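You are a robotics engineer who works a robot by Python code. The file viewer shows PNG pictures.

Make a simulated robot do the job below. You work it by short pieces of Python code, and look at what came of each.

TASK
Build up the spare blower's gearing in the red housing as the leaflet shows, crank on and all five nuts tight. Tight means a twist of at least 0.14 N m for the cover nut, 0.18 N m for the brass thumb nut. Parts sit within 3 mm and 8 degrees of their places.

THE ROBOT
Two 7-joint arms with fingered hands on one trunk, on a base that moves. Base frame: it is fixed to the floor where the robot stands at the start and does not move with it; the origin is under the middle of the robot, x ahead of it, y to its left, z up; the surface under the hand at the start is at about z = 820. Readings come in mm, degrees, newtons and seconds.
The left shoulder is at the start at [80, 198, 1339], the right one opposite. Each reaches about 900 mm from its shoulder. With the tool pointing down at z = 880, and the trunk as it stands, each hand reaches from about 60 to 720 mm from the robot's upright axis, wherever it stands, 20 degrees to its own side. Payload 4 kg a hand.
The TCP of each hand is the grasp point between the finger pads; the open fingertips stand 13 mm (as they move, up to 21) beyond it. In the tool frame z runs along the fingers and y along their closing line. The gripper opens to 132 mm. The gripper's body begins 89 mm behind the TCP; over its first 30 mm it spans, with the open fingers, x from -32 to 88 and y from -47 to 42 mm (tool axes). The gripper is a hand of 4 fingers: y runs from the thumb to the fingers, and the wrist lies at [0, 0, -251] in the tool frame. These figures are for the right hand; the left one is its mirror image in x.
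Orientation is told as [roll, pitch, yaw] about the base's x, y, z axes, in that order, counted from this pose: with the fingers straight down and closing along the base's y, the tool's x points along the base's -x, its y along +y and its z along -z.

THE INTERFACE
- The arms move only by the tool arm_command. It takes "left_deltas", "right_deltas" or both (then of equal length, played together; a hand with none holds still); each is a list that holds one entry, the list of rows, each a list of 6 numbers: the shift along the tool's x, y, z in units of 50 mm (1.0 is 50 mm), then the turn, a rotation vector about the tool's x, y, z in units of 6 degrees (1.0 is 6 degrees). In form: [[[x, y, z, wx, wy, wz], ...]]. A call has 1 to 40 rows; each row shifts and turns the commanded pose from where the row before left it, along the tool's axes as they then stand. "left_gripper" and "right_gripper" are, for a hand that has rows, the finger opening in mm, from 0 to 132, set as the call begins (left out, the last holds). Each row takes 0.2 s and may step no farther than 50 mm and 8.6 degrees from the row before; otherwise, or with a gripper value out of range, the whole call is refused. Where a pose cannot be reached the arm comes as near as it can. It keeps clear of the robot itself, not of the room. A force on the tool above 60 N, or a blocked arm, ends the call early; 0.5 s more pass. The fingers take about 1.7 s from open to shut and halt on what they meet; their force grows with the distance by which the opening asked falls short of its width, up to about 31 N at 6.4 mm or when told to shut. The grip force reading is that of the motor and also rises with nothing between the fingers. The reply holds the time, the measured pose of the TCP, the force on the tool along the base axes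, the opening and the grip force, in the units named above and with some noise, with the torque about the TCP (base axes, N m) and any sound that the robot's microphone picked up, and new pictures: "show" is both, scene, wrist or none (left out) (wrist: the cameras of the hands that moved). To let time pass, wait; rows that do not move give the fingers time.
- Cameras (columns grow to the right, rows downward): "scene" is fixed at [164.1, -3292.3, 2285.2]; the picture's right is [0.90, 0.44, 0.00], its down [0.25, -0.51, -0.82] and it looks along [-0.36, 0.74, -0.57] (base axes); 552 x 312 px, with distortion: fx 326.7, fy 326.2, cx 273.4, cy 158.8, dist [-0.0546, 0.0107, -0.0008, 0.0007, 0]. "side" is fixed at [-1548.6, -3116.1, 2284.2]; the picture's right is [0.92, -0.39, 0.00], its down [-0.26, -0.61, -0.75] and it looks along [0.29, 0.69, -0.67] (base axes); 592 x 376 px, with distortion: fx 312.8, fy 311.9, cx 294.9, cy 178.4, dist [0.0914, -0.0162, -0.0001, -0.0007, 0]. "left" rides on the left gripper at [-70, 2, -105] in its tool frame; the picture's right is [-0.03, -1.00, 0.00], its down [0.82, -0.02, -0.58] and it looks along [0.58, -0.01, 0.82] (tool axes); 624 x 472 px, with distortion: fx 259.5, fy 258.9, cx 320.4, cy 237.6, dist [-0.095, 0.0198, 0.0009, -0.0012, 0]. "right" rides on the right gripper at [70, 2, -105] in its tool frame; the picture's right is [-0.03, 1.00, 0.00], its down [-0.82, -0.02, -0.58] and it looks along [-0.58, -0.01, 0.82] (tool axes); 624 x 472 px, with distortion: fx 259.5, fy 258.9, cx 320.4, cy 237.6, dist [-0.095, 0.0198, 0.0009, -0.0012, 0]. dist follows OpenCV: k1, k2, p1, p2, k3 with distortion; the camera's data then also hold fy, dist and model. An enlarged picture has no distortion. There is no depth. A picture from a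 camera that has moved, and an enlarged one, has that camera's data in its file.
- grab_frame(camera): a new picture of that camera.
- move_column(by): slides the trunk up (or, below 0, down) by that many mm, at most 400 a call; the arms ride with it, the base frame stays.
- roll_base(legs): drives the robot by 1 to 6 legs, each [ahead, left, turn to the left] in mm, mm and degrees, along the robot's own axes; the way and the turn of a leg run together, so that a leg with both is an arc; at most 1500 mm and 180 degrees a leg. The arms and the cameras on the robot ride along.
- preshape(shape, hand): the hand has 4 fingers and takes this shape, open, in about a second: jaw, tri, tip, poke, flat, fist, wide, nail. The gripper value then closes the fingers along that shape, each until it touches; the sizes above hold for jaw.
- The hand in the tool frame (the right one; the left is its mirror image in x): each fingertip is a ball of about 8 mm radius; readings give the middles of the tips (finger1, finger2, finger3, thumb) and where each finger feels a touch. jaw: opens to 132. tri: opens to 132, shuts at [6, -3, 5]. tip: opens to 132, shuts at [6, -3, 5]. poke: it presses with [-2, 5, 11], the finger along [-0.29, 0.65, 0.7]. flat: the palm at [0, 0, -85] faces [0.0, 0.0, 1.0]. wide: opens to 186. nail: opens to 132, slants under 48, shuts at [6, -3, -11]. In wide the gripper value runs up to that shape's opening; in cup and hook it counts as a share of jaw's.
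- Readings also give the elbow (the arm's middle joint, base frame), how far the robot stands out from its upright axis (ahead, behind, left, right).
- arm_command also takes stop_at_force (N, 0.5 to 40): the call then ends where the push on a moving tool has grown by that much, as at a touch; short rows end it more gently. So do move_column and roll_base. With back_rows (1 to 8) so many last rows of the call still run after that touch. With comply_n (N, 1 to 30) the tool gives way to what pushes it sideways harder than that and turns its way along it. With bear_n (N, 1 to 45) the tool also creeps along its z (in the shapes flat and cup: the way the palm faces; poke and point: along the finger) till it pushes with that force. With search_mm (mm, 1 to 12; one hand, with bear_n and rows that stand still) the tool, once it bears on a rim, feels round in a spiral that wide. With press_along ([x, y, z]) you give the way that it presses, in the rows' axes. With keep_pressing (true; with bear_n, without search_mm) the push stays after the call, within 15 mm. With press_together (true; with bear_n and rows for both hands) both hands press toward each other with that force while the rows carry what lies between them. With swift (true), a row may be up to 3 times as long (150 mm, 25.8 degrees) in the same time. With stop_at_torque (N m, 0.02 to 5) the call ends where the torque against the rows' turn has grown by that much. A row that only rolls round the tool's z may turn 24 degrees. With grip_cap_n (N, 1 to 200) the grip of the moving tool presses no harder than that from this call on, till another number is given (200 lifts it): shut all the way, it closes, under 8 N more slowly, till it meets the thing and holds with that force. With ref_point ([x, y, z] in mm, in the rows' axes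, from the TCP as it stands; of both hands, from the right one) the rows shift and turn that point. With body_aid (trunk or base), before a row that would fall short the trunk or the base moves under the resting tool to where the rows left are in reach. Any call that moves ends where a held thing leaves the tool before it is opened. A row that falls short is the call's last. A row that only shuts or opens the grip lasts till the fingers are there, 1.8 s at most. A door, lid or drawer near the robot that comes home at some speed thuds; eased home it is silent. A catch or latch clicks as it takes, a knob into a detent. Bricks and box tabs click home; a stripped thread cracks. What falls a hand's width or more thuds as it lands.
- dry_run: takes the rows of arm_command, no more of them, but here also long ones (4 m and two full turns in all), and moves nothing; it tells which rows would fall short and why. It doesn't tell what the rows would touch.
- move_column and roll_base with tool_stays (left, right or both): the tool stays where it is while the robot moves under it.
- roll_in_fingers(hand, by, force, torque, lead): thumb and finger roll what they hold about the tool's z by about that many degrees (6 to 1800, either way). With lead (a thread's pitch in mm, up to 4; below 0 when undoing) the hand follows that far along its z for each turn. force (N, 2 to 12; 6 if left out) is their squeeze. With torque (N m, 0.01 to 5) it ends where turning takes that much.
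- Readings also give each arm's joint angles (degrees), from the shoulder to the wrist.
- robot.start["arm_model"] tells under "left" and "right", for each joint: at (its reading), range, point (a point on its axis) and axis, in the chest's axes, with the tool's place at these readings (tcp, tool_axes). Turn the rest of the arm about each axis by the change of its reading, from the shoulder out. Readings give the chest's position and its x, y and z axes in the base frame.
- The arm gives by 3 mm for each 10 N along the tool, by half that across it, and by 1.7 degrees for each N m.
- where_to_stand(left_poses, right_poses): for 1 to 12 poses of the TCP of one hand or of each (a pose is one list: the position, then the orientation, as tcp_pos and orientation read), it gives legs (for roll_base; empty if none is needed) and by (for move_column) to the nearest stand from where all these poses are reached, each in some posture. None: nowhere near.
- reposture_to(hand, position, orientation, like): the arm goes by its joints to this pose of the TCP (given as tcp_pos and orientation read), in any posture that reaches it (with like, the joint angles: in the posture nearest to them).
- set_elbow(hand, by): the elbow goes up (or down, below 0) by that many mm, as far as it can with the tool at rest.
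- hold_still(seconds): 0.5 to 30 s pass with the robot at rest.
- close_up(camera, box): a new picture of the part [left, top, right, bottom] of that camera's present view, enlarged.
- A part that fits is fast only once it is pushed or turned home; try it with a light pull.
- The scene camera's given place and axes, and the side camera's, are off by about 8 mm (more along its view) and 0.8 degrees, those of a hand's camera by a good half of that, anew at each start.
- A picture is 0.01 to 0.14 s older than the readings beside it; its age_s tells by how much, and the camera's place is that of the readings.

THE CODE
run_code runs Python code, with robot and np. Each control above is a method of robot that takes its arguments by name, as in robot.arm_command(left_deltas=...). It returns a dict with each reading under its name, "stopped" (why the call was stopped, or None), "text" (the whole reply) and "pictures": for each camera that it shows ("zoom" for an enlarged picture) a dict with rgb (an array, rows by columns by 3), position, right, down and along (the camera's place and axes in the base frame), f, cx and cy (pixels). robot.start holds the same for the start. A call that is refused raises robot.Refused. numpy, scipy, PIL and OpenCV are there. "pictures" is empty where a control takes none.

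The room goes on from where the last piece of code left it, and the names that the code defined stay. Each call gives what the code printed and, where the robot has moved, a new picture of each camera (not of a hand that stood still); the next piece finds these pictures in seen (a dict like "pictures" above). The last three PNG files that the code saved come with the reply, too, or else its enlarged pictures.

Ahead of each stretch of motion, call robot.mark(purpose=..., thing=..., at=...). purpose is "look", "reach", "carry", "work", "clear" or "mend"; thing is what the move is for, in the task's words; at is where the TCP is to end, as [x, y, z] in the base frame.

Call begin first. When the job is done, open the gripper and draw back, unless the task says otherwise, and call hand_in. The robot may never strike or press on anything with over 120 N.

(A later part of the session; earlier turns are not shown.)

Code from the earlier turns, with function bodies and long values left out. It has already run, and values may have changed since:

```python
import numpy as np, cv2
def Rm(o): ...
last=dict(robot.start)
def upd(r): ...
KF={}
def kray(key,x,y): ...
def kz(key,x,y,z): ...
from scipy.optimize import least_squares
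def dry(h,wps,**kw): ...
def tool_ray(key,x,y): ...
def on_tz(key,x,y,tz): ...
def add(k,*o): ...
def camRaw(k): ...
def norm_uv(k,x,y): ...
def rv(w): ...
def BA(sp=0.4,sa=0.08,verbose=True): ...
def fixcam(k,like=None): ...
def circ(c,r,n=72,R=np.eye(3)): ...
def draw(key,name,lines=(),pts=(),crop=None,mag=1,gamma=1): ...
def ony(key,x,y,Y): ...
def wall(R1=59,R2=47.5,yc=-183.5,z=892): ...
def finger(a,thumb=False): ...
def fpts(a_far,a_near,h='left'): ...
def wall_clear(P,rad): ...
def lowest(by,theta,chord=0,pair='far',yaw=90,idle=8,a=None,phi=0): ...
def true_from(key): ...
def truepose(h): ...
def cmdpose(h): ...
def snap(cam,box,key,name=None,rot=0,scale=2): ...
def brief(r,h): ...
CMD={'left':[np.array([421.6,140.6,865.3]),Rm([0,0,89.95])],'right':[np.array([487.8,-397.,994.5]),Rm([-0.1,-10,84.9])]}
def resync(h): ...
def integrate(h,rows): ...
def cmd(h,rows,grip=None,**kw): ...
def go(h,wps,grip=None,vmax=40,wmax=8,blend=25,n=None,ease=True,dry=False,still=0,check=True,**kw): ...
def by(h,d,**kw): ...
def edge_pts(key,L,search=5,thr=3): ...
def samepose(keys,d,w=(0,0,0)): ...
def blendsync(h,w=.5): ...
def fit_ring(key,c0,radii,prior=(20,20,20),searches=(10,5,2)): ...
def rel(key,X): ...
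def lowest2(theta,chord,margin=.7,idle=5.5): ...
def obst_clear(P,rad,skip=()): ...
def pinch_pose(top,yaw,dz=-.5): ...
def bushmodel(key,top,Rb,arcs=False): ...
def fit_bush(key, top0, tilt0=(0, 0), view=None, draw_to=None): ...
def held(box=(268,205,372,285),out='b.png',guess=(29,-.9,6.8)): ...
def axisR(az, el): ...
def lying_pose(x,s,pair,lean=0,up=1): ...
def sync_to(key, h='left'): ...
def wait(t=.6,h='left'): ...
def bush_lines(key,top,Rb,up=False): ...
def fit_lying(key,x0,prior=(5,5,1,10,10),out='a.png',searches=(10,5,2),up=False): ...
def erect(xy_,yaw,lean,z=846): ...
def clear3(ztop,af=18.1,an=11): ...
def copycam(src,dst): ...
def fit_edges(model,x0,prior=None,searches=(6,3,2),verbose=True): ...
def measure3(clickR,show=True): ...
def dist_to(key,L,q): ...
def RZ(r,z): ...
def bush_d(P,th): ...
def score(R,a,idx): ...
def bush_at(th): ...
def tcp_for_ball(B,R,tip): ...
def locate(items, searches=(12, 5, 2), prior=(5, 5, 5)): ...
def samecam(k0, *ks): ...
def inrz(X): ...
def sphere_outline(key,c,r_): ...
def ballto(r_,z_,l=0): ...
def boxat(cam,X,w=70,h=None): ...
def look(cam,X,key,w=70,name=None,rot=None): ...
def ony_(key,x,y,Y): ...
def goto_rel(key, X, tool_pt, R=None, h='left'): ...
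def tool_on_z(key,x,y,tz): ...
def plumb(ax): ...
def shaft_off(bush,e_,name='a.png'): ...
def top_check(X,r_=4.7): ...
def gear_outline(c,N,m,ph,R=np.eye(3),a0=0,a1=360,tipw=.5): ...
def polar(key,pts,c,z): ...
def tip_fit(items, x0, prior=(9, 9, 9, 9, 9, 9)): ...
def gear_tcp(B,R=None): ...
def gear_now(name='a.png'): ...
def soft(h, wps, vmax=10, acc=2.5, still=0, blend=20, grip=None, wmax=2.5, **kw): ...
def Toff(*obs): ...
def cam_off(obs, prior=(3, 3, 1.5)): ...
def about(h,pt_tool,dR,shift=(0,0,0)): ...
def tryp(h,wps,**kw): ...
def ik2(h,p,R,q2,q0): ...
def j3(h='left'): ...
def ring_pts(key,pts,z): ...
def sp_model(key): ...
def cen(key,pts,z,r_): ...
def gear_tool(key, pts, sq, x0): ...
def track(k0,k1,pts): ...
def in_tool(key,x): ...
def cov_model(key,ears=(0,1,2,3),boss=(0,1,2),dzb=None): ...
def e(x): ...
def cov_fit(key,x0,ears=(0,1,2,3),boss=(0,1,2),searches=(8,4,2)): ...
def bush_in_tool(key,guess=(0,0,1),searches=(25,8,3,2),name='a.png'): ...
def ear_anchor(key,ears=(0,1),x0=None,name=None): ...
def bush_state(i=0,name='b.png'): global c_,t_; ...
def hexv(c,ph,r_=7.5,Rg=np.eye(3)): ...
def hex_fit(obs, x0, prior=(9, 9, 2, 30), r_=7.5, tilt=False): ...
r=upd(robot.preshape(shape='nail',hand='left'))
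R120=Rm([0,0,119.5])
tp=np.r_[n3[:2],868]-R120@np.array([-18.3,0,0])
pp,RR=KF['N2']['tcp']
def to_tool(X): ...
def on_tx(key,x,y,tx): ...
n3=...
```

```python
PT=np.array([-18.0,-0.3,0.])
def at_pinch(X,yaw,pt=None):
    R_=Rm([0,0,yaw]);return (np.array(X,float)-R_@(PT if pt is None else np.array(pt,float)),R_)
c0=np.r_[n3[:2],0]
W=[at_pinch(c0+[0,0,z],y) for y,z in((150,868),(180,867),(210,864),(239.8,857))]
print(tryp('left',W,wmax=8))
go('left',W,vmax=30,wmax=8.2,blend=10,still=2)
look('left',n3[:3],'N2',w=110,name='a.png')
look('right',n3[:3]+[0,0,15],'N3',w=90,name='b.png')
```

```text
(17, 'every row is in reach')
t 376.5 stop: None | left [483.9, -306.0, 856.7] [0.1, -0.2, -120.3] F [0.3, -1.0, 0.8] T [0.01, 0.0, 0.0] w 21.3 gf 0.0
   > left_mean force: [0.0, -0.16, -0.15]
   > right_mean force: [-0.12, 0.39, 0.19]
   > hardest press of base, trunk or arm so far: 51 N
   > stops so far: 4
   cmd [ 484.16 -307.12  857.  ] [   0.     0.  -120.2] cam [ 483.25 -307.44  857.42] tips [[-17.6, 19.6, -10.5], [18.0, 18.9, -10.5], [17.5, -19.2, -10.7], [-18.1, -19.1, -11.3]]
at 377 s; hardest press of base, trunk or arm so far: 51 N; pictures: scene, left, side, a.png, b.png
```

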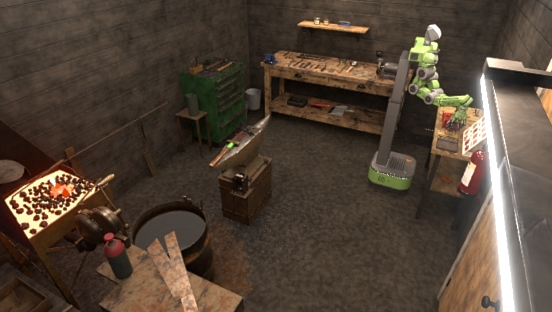

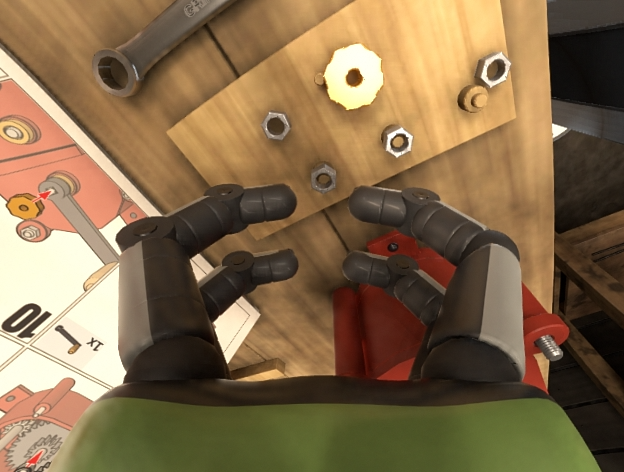

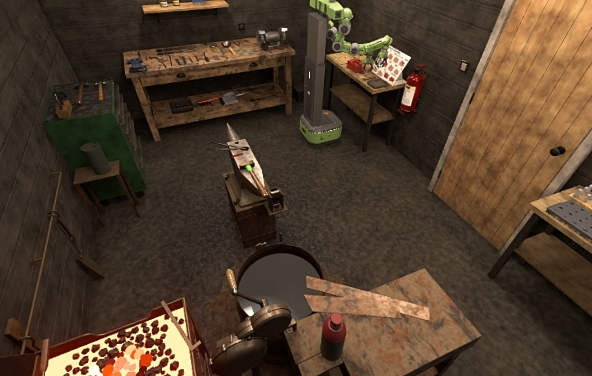

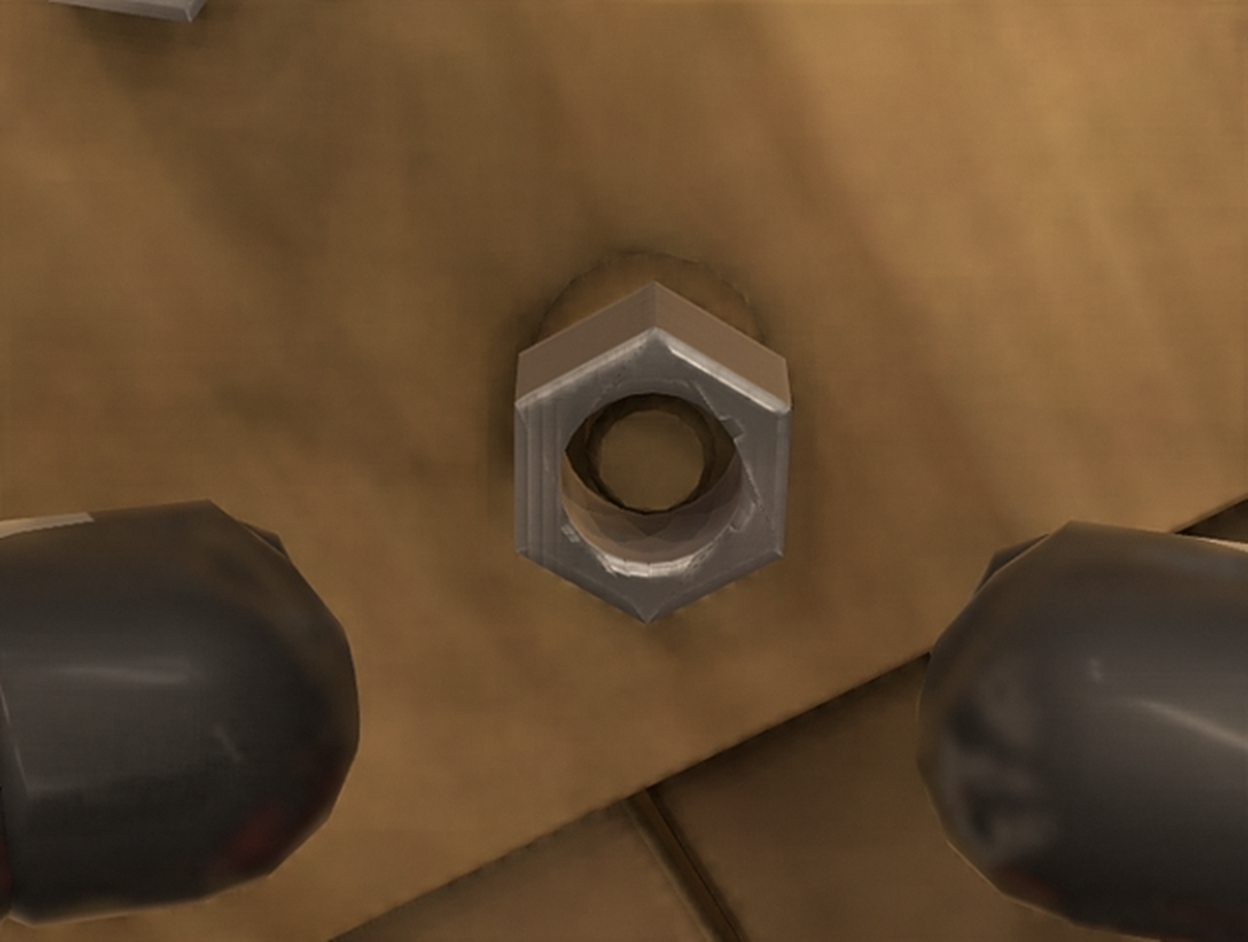

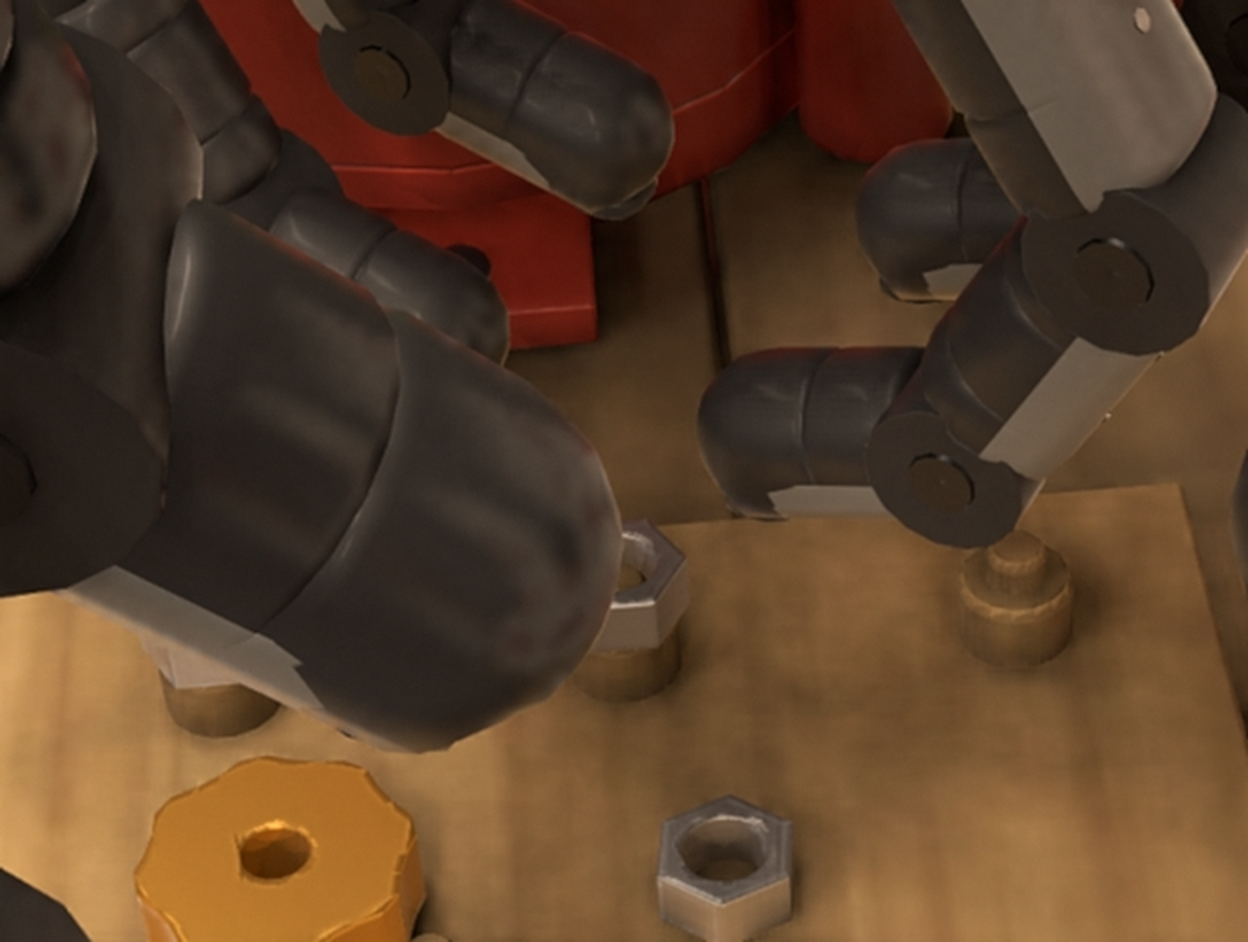

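```python
n3=hex_fit([('N2',[(514,404),(656,325),(792,408),(784,555),(648,624),(516,552)],0),('N2',[(519,354),(655,281),(786,358)],-6.5)],n3,(9,9,3,30))
pp,RR=KF['N2']['tcp'];print(to_tool(n3[:3]))
tgt=goto_rel('N2',n3[:3],(-18,0,-13));print(tgt)
go('left',[(tgt+[0,0,14],None),(tgt,None)],vmax=7,grip=19,blend=3,stop_at_force=3,still=2)
def nut_snap(key='N4',name='a.png',box=(285,165,355,235)):
    global pp,RR
    snap('left',list(box),key,name);pp,RR=KF[key]['tcp']
nut_snap()
```

```text
hex [ 473.93 -321.81  841.74    0.11] rms 1.1
[-17.03  -0.92  15.76]
[ 483.89 -305.94  828.33]
t 378.4 stop: None | left [483.7, -307.0, 827.6] [0.0, 0.0, -120.3] F [0.1, 0.3, -0.7] T [-0.02, 0.01, 0.02] w 18.2 gf 0.0
   > left_mean force: [0.07, 0.19, 0.03]
   > right_mean force: [-0.01, -0.13, 0.05]
   > hardest press of base, trunk or arm so far: 51 N
   > stops so far: 4
   cmd [ 483.89 -305.94  828.33] [   0.     0.  -120.2] cam [ 481.83 -306.94  827.8 ] tips [[-18.4, 17.5, -10.9], [18.2, 17.0, -11.0], [17.4, -17.4, -11.9], [-18.4, -17.4, -11.0]]
at 378 s; hardest press of base, trunk or arm so far: 51 N; pictures: scene, left, side, a.png
```

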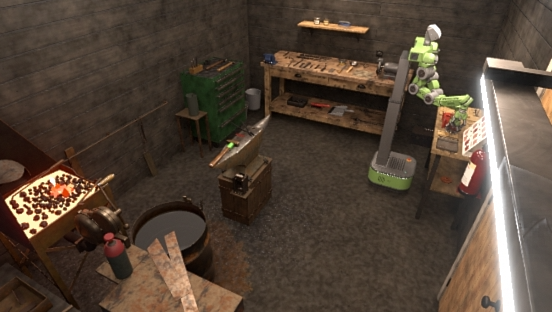

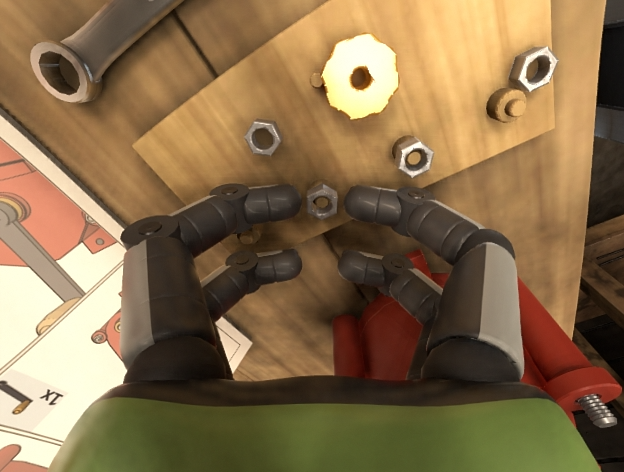

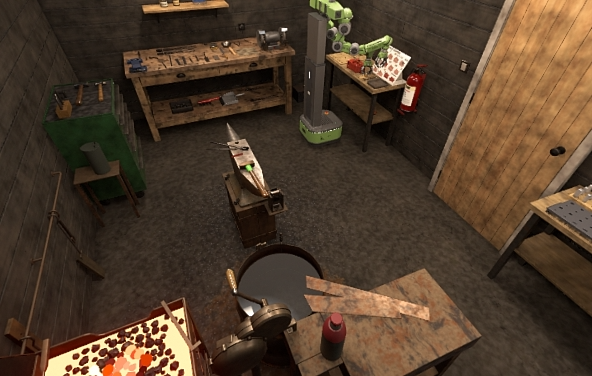

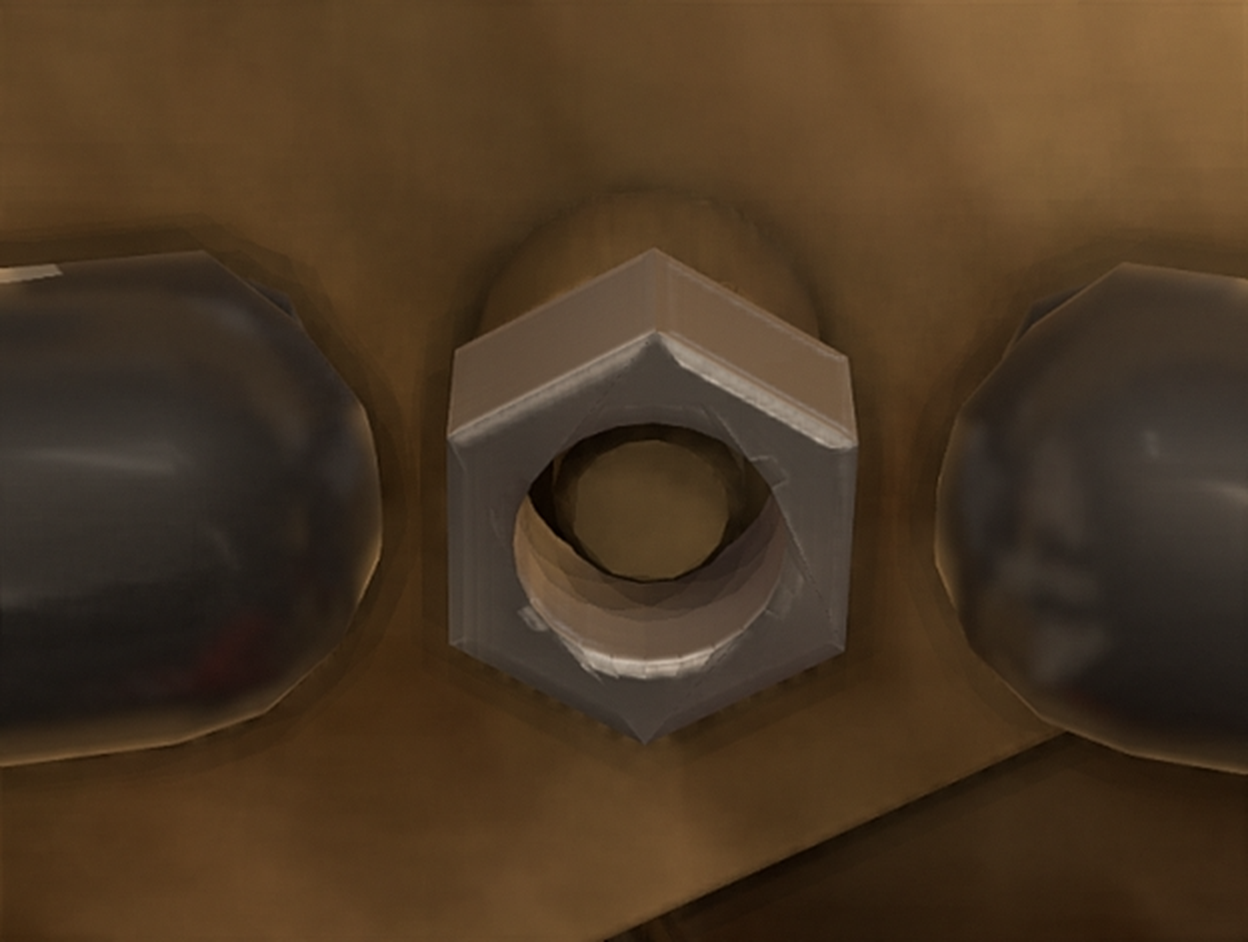

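```python
n3=hex_fit([('N4',[(447,438),(657,329),(858,444),(846,651),(644,746),(449,643)],0),('N4',[(455,351),(655,247),(849,358)],-6.5)],n3,(9,9,3,30));print(to_tool(n3[:3]))
cmd('left',[[0.]*6]*4,grip=0,grip_cap_n=6)
nut_snap('N5','b.png')
robot.mark(purpose='carry',thing='cover nut',at=[531,-40,902])
by('left',(0,0,18),vmax=8)
nut_snap('N6','a.png')
```

```text
hex [ 472.77 -323.11  841.13   -0.2 ] rms 1.5
[-18.6    0.28 -13.25]
t 379.9 stop: None | left [483.6, -307.1, 827.7] [0.0, 0.0, -120.3] F [-0.1, -1.0, -0.3] T [-0.01, 0.01, 0.01] w 4.6 gf 6.3
   > left_mean force: [-0.08, 0.11, 0.05]
   > left_touch: [[-18.3, 5.6, -11.0], -, -, [-18.6, -7.0, -10.9]]
   > right_mean force: [0.14, -0.19, 0.0]
   > hardest press of base, trunk or arm so far: 51 N
   > stops so far: 4
   cmd [ 483.89 -305.94  828.33] [   0.     0.  -120.2] cam [ 481.83 -306.96  827.79] tips [[-18.5, 11.9, -10.7], [18.7, 5.3, -11.7], [17.3, -6.4, -12.3], [-19.2, -12.0, -11.1]]
t 381.0 stop: None | left [483.6, -306.8, 846.5] [0.0, 0.0, -120.3] F [-0.1, 0.1, 0.4] T [0.01, -0.02, 0.01] w 4.4 gf 6.0
   > left_touch: [[-17.6, 5.9, -10.8], -, -, [-19.1, -6.8, -11.2]]
   > hardest press of base, trunk or arm so far: 51 N
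   > stops so far: 4
   cmd [ 483.89 -305.94  846.33] [   0.     0.  -120.2] cam [ 482.97 -307.62  846.03] tips [[-18.5, 11.9, -10.7], [18.7, 5.3, -11.7], [17.3, -6.4, -12.3], [-19.2, -12.0, -11.1]]
at 381 s; hardest press of base, trunk or arm so far: 51 N; pictures: scene, left, side, b.png, a.png
```

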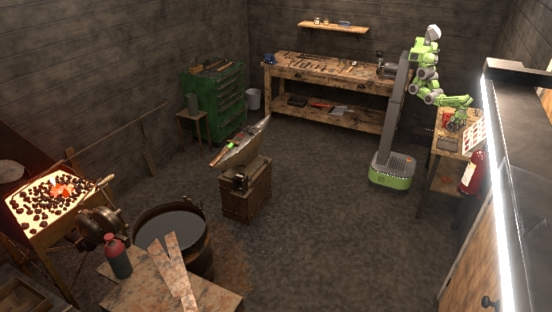

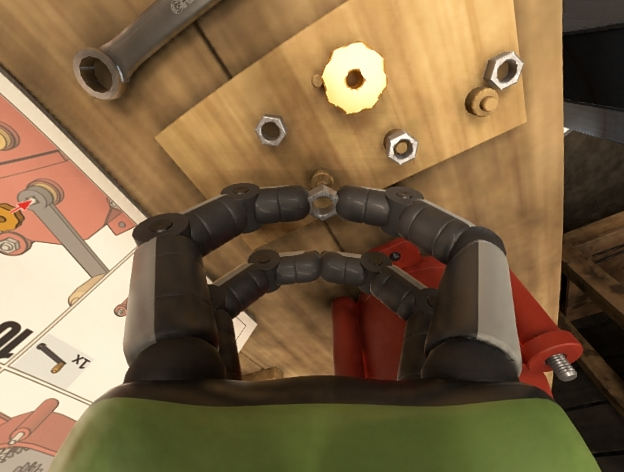

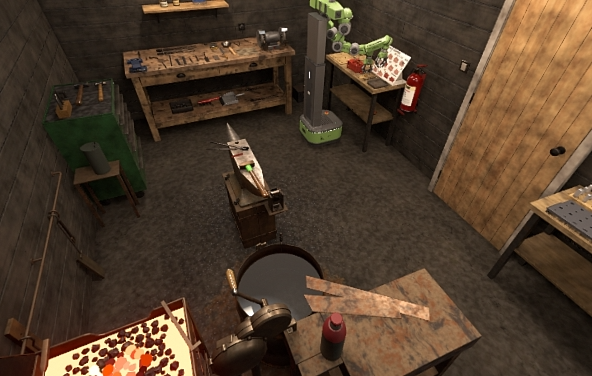

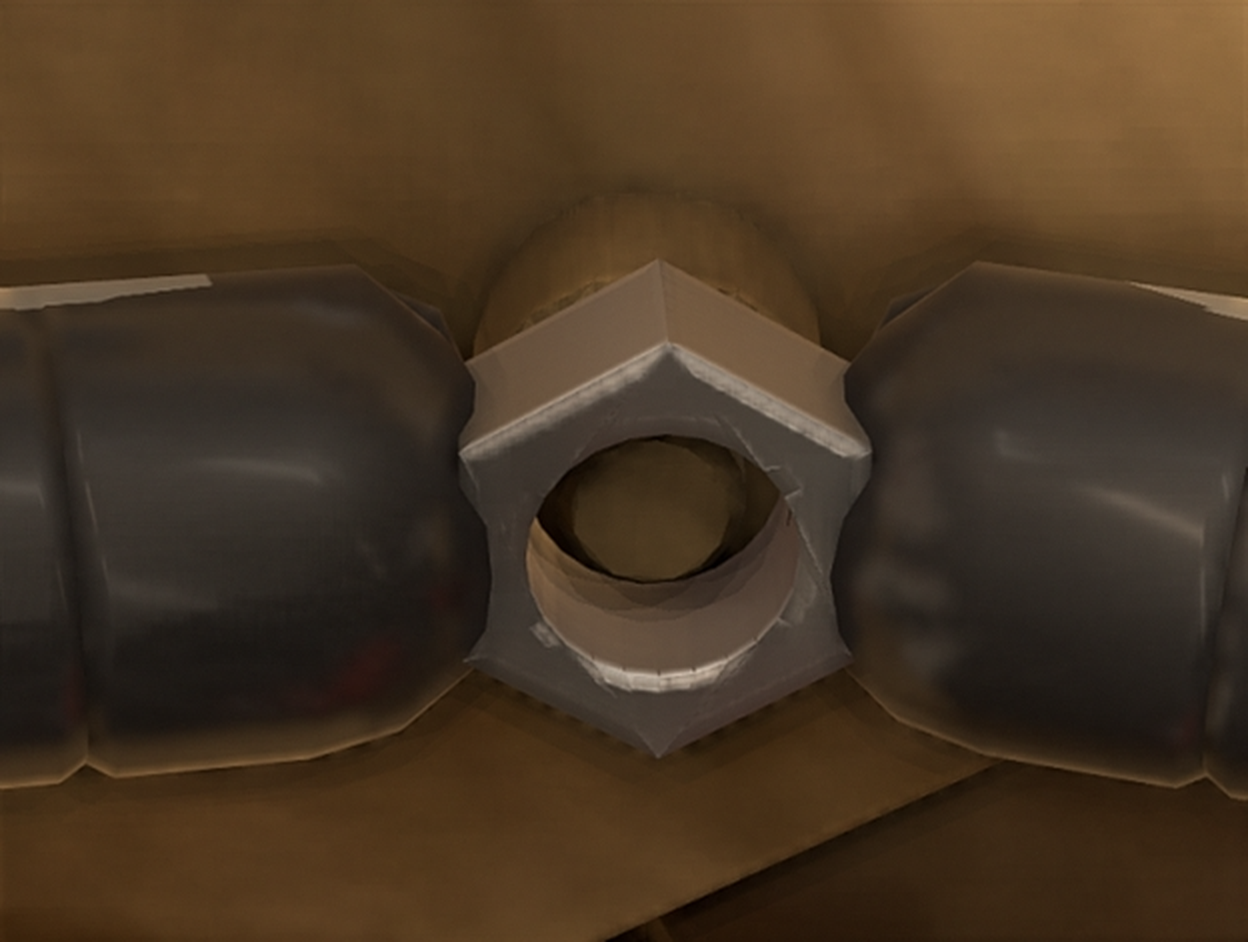

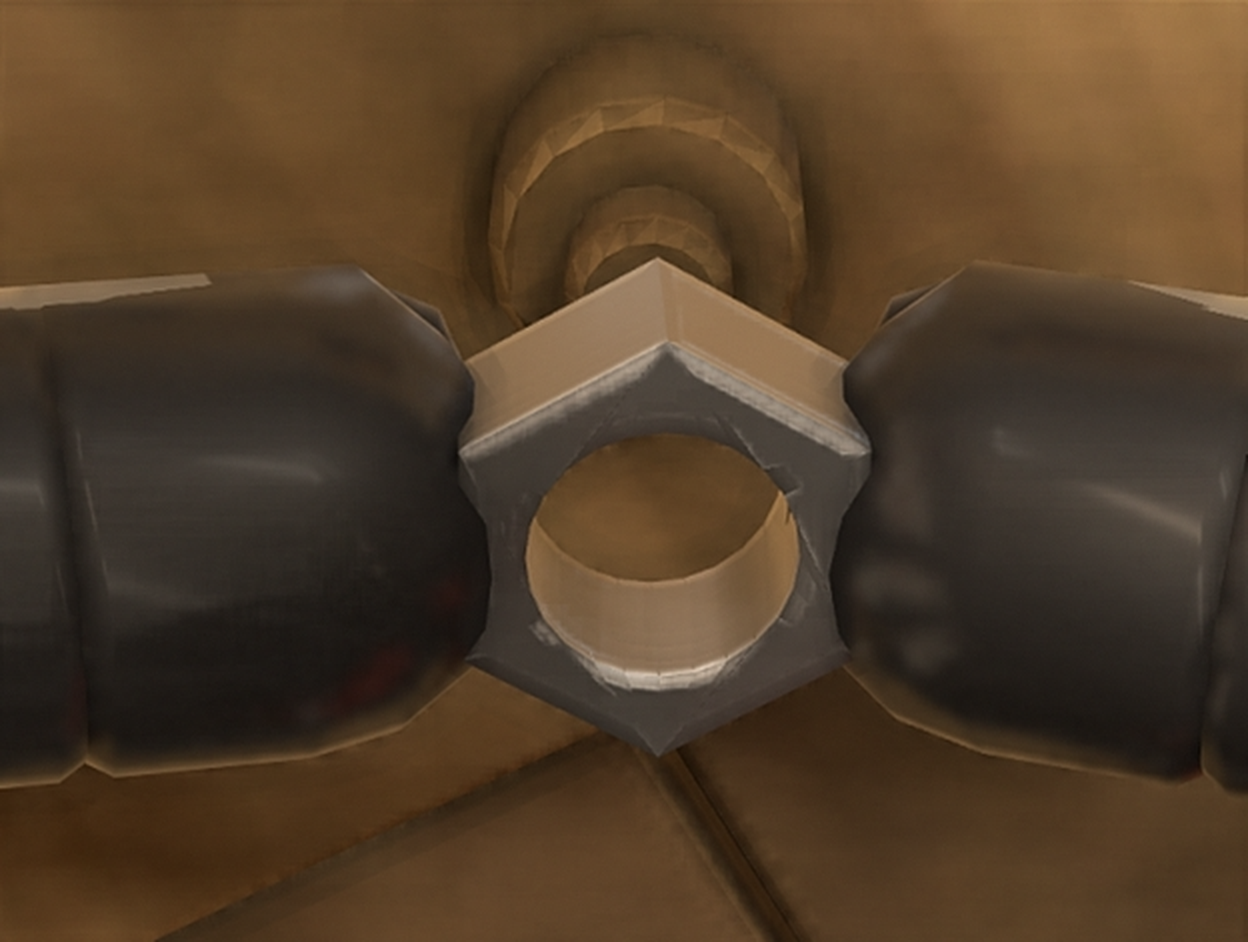

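```python
nh=hex_fit([('N6',[(459,453),(669,339),(872,455),(852,659),(658,757),(465,659)],0),('N6',[(659,257)],-6.5)],np.r_[n3[:2],860,0,0,0],(9,9,3,30,9,9),tilt=True)
nt=to_tool(nh[:3]);print(nt)
Rq=CMD['left'][1]
tp=np.array([521.8,-55.9,909.4+3+6.5])-Rq@nt;print(tp)
W=[((486,-300,905),None),((505,-200,930),None),(tp+[-2,-10,20],None),(tp,None)]
soft('left',W,vmax=28,acc=7,blend=16,still=2)
nut_snap('N6','a.png')
snap('left',[180,60,500,330],'N7','c.png')
look('right',(521.8,-55.9,912),'N3',w=45,name='b.png')
```

```text
hex [ 473.68 -323.33  859.53   -0.11   -0.29   -1.93] rms 2.1
[-18.31  -0.13 -13.43]
[531.12 -40.14 905.47]
t 385.2 stop: None | left [529.3, -40.7, 904.6] [0.0, 0.0, -120.3] F [0.5, 0.5, 0.1] T [0.01, 0.01, -0.02] w 4.4 gf 5.7
   > left_mean force: [-0.1, 0.19, 0.02]
   > left_touch: [[-17.5, 7.5, -10.6], -, -, [-18.8, -6.5, -11.2]]
   > right_mean force: [0.12, 0.0, -0.06]
   > hardest press of base, trunk or arm so far: 51 N
   > stops so far: 4
   cmd [531.12 -40.14 905.47] [   0.     0.  -120.2] cam [528.96 -41.55 905.9 ] tips [[-18.5, 11.9, -10.7], [18.7, 5.3, -11.7], [17.3, -6.4, -12.3], [-19.2, -12.0, -11.1]]
at 385 s; hardest press of base, trunk or arm so far: 51 N; pictures: scene, left, side, a.png, c.png, b.png
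```

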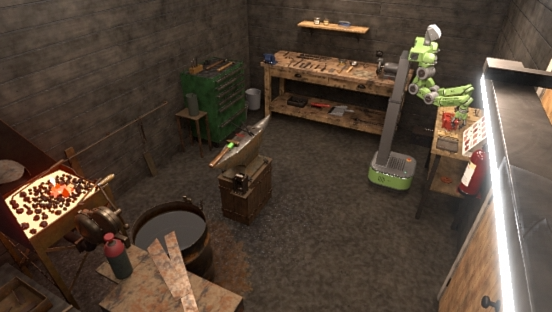

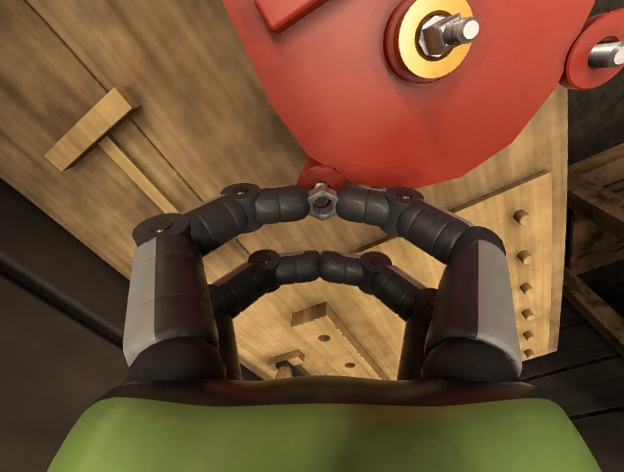

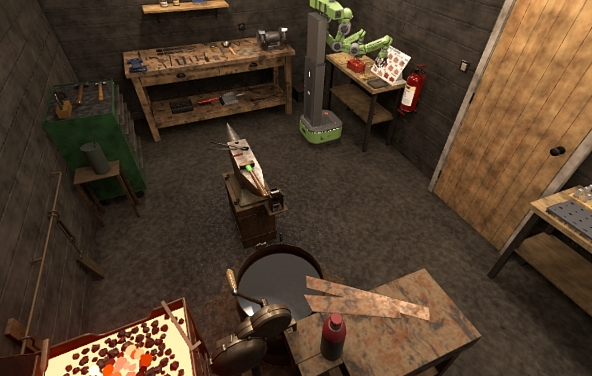

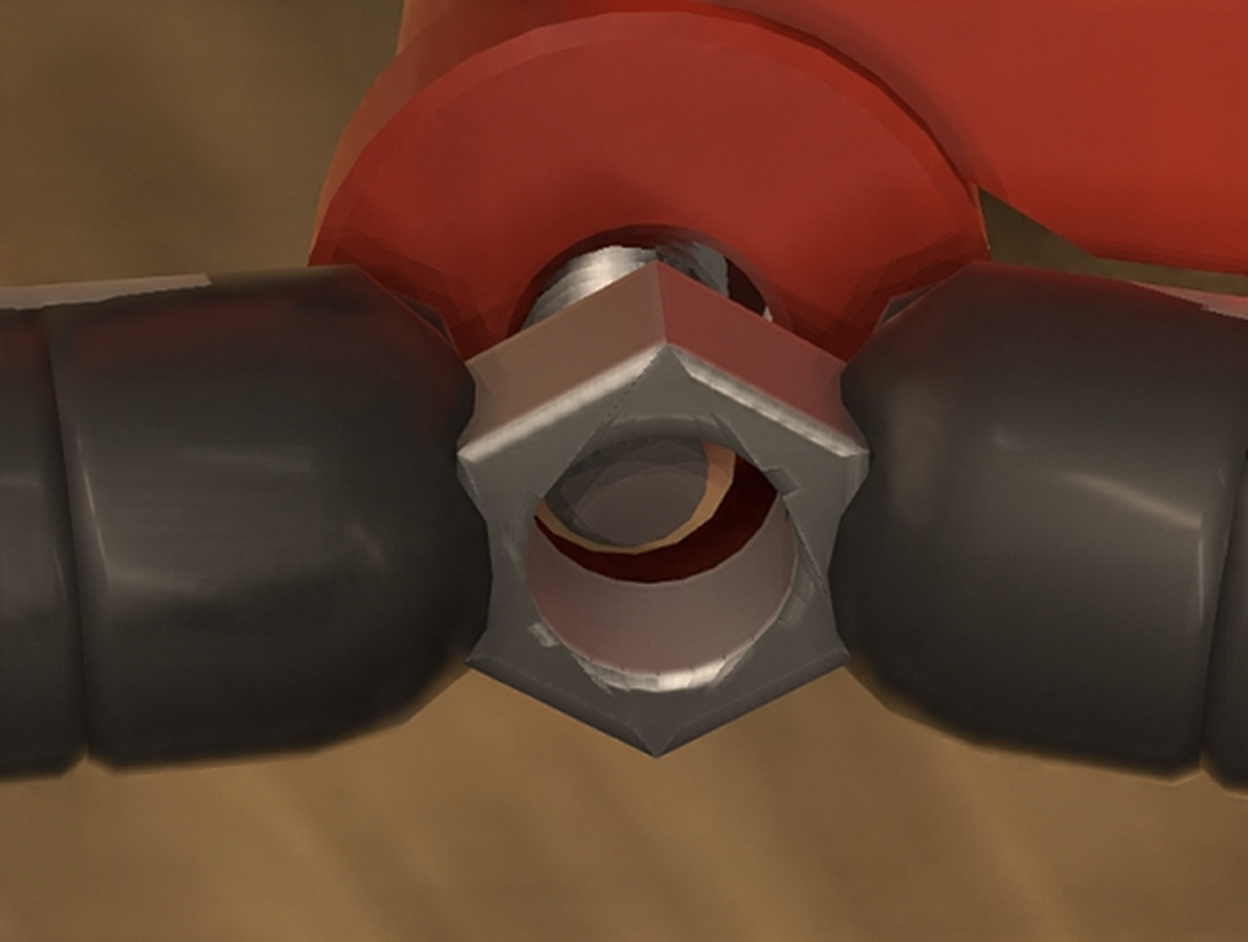

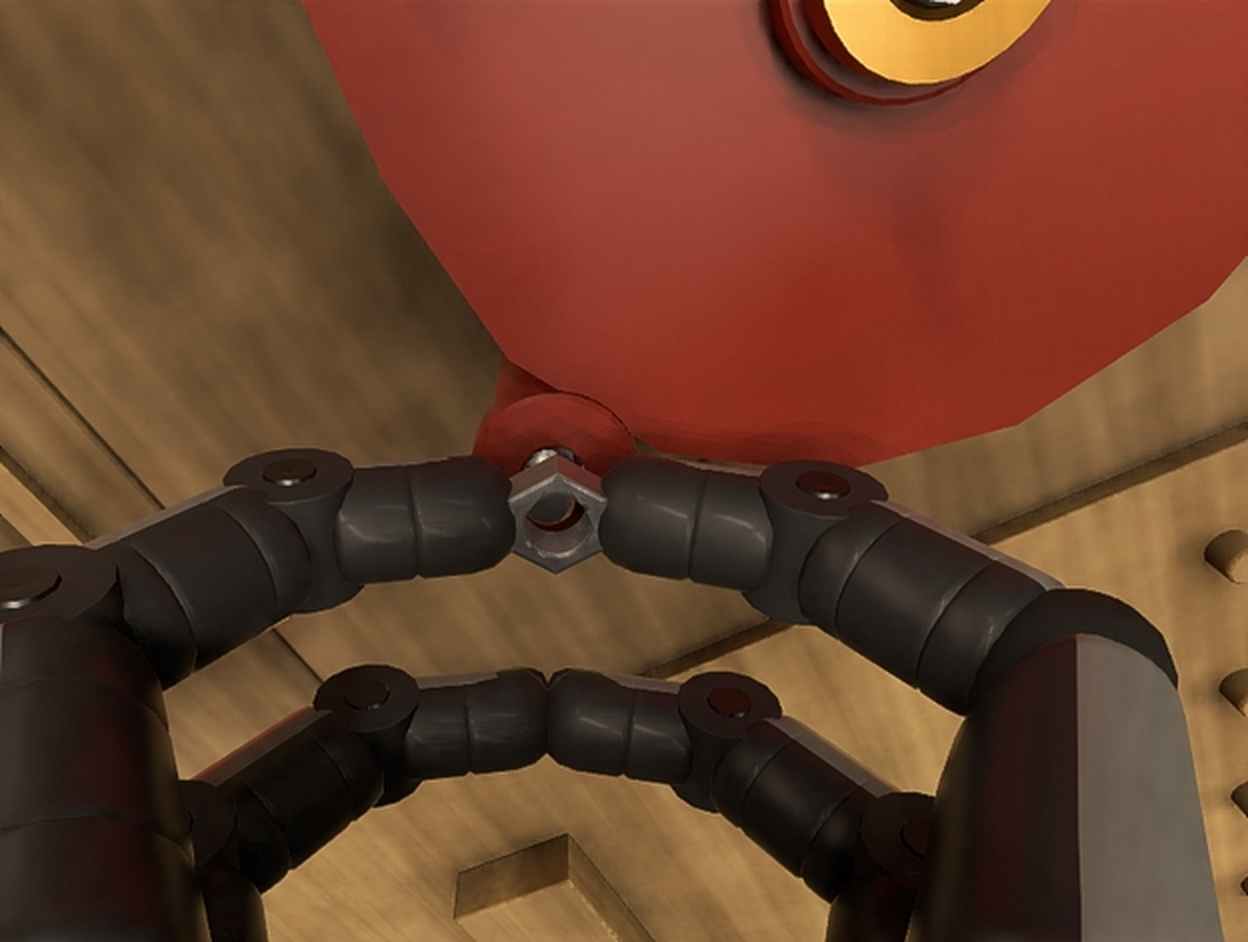

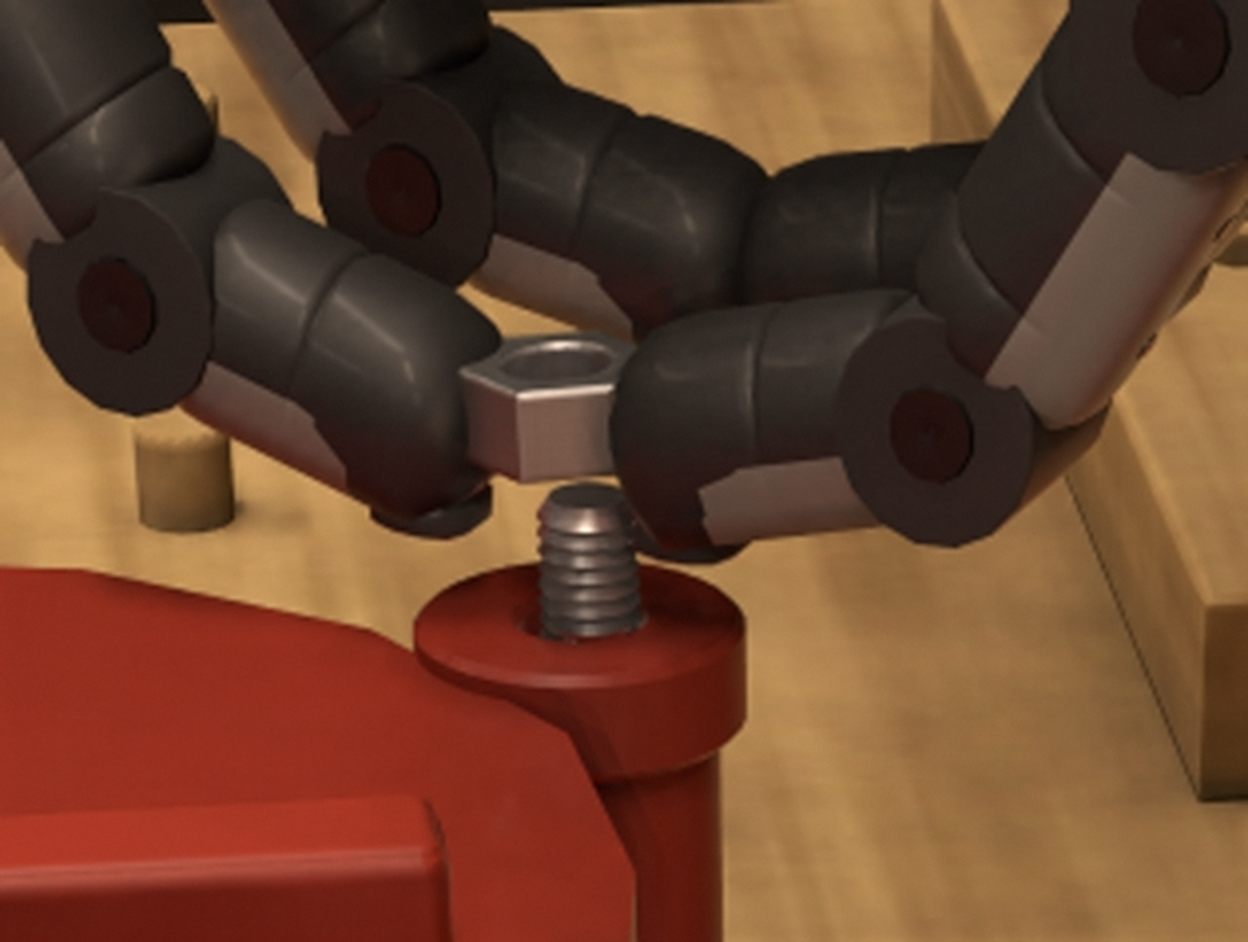

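```python
pp,RR=KF['N6']['tcp'];nc=pp+RR@nt
def cen2(key,pts,z,r_,c0):
    P=np.array([kz(key,*q,z) for q in pts])[:,:2]
    s=least_squares(lambda x:np.linalg.norm(P-x,axis=1)-r_,np.array(c0[:2],float));return s.x,np.abs(s.fun).max().round(2)
print('nut top',nc)
print('bore bottom',cen2('N6',[(538,520),(580,562),(648,582),(720,562),(778,495)],nc[2]-6.3,4.2,nc))
for z in (908.4,909.4,910.4): print('stud',z,cen2('N6',[(548,500),(575,534),(628,547),(678,528),(703,495),(708,465)],z,2.8,nc))
print('ear',ring_pts('N6',[(318,240),(385,110),(520,30),(650,10),(800,35),(920,120),(975,215)],900.0))
print('right cam',ony_('N3',588,497,-55.9),ony_('N3',560,358,-55.9))
```

```text
nut top [519.66 -57.25 919.41]
bore bottom (array([520.01, -57.17]), np.float64(0.13))
stud 908.4 (array([522.08, -55.31]), np.float64(0.14))
stud 909.4 (array([521.82, -55.8 ]), np.float64(0.12))
stud 910.4 (array([521.56, -56.29]), np.float64(0.1))
ear (array([520.73, -55.87,  12.85]), np.float64(0.21614085027155738))
right cam [521.68 -55.9  909.93] [519.87 -55.9  919.91]
at 385 s; hardest press of base, trunk or arm so far: 51 N; pictures: none, as the robot has not moved
```

```python
p0=CMD['left'][0].copy()
go('left',[(p0+[1.8,1.35,-1.2],None),(p0+[1.8,1.35,-3],None)],vmax=2,blend=.5,still=2)
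nut_snap('N6','a.png');print('nut top',pp+RR@nt)
look('right',(521.8,-55.9,912),'N3',w=45,name='b.png')
```

```text
t 386.5 stop: None | left [532.3, -40.2, 901.5] [0.0, 0.0, -120.3] F [0.6, 0.0, 0.6] T [-0.01, 0.02, -0.03] w 4.4 gf 6.2
   > left_mean force: [0.3, -0.05, 0.13]
   > left_touch: [[-18.3, 7.4, -10.9], -, -, [-19.2, -5.4, -10.7]]
   > right_mean force: [0.13, 0.0, 0.04]
   > hardest press of base, trunk or arm so far: 51 N
   > stops so far: 4
   cmd [532.92 -38.79 902.47] [   0.     0.  -120.2] cam [532.23 -40.23 902.75] tips [[-18.5, 11.9, -10.7], [18.7, 5.3, -11.7], [17.3, -6.4, -12.3], [-19.2, -12.0, -11.1]]
nut top [522.93 -55.95 916.25]
at 387 s; hardest press of base, trunk or arm so far: 51 N; pictures: scene, left, side, a.png, b.png
```

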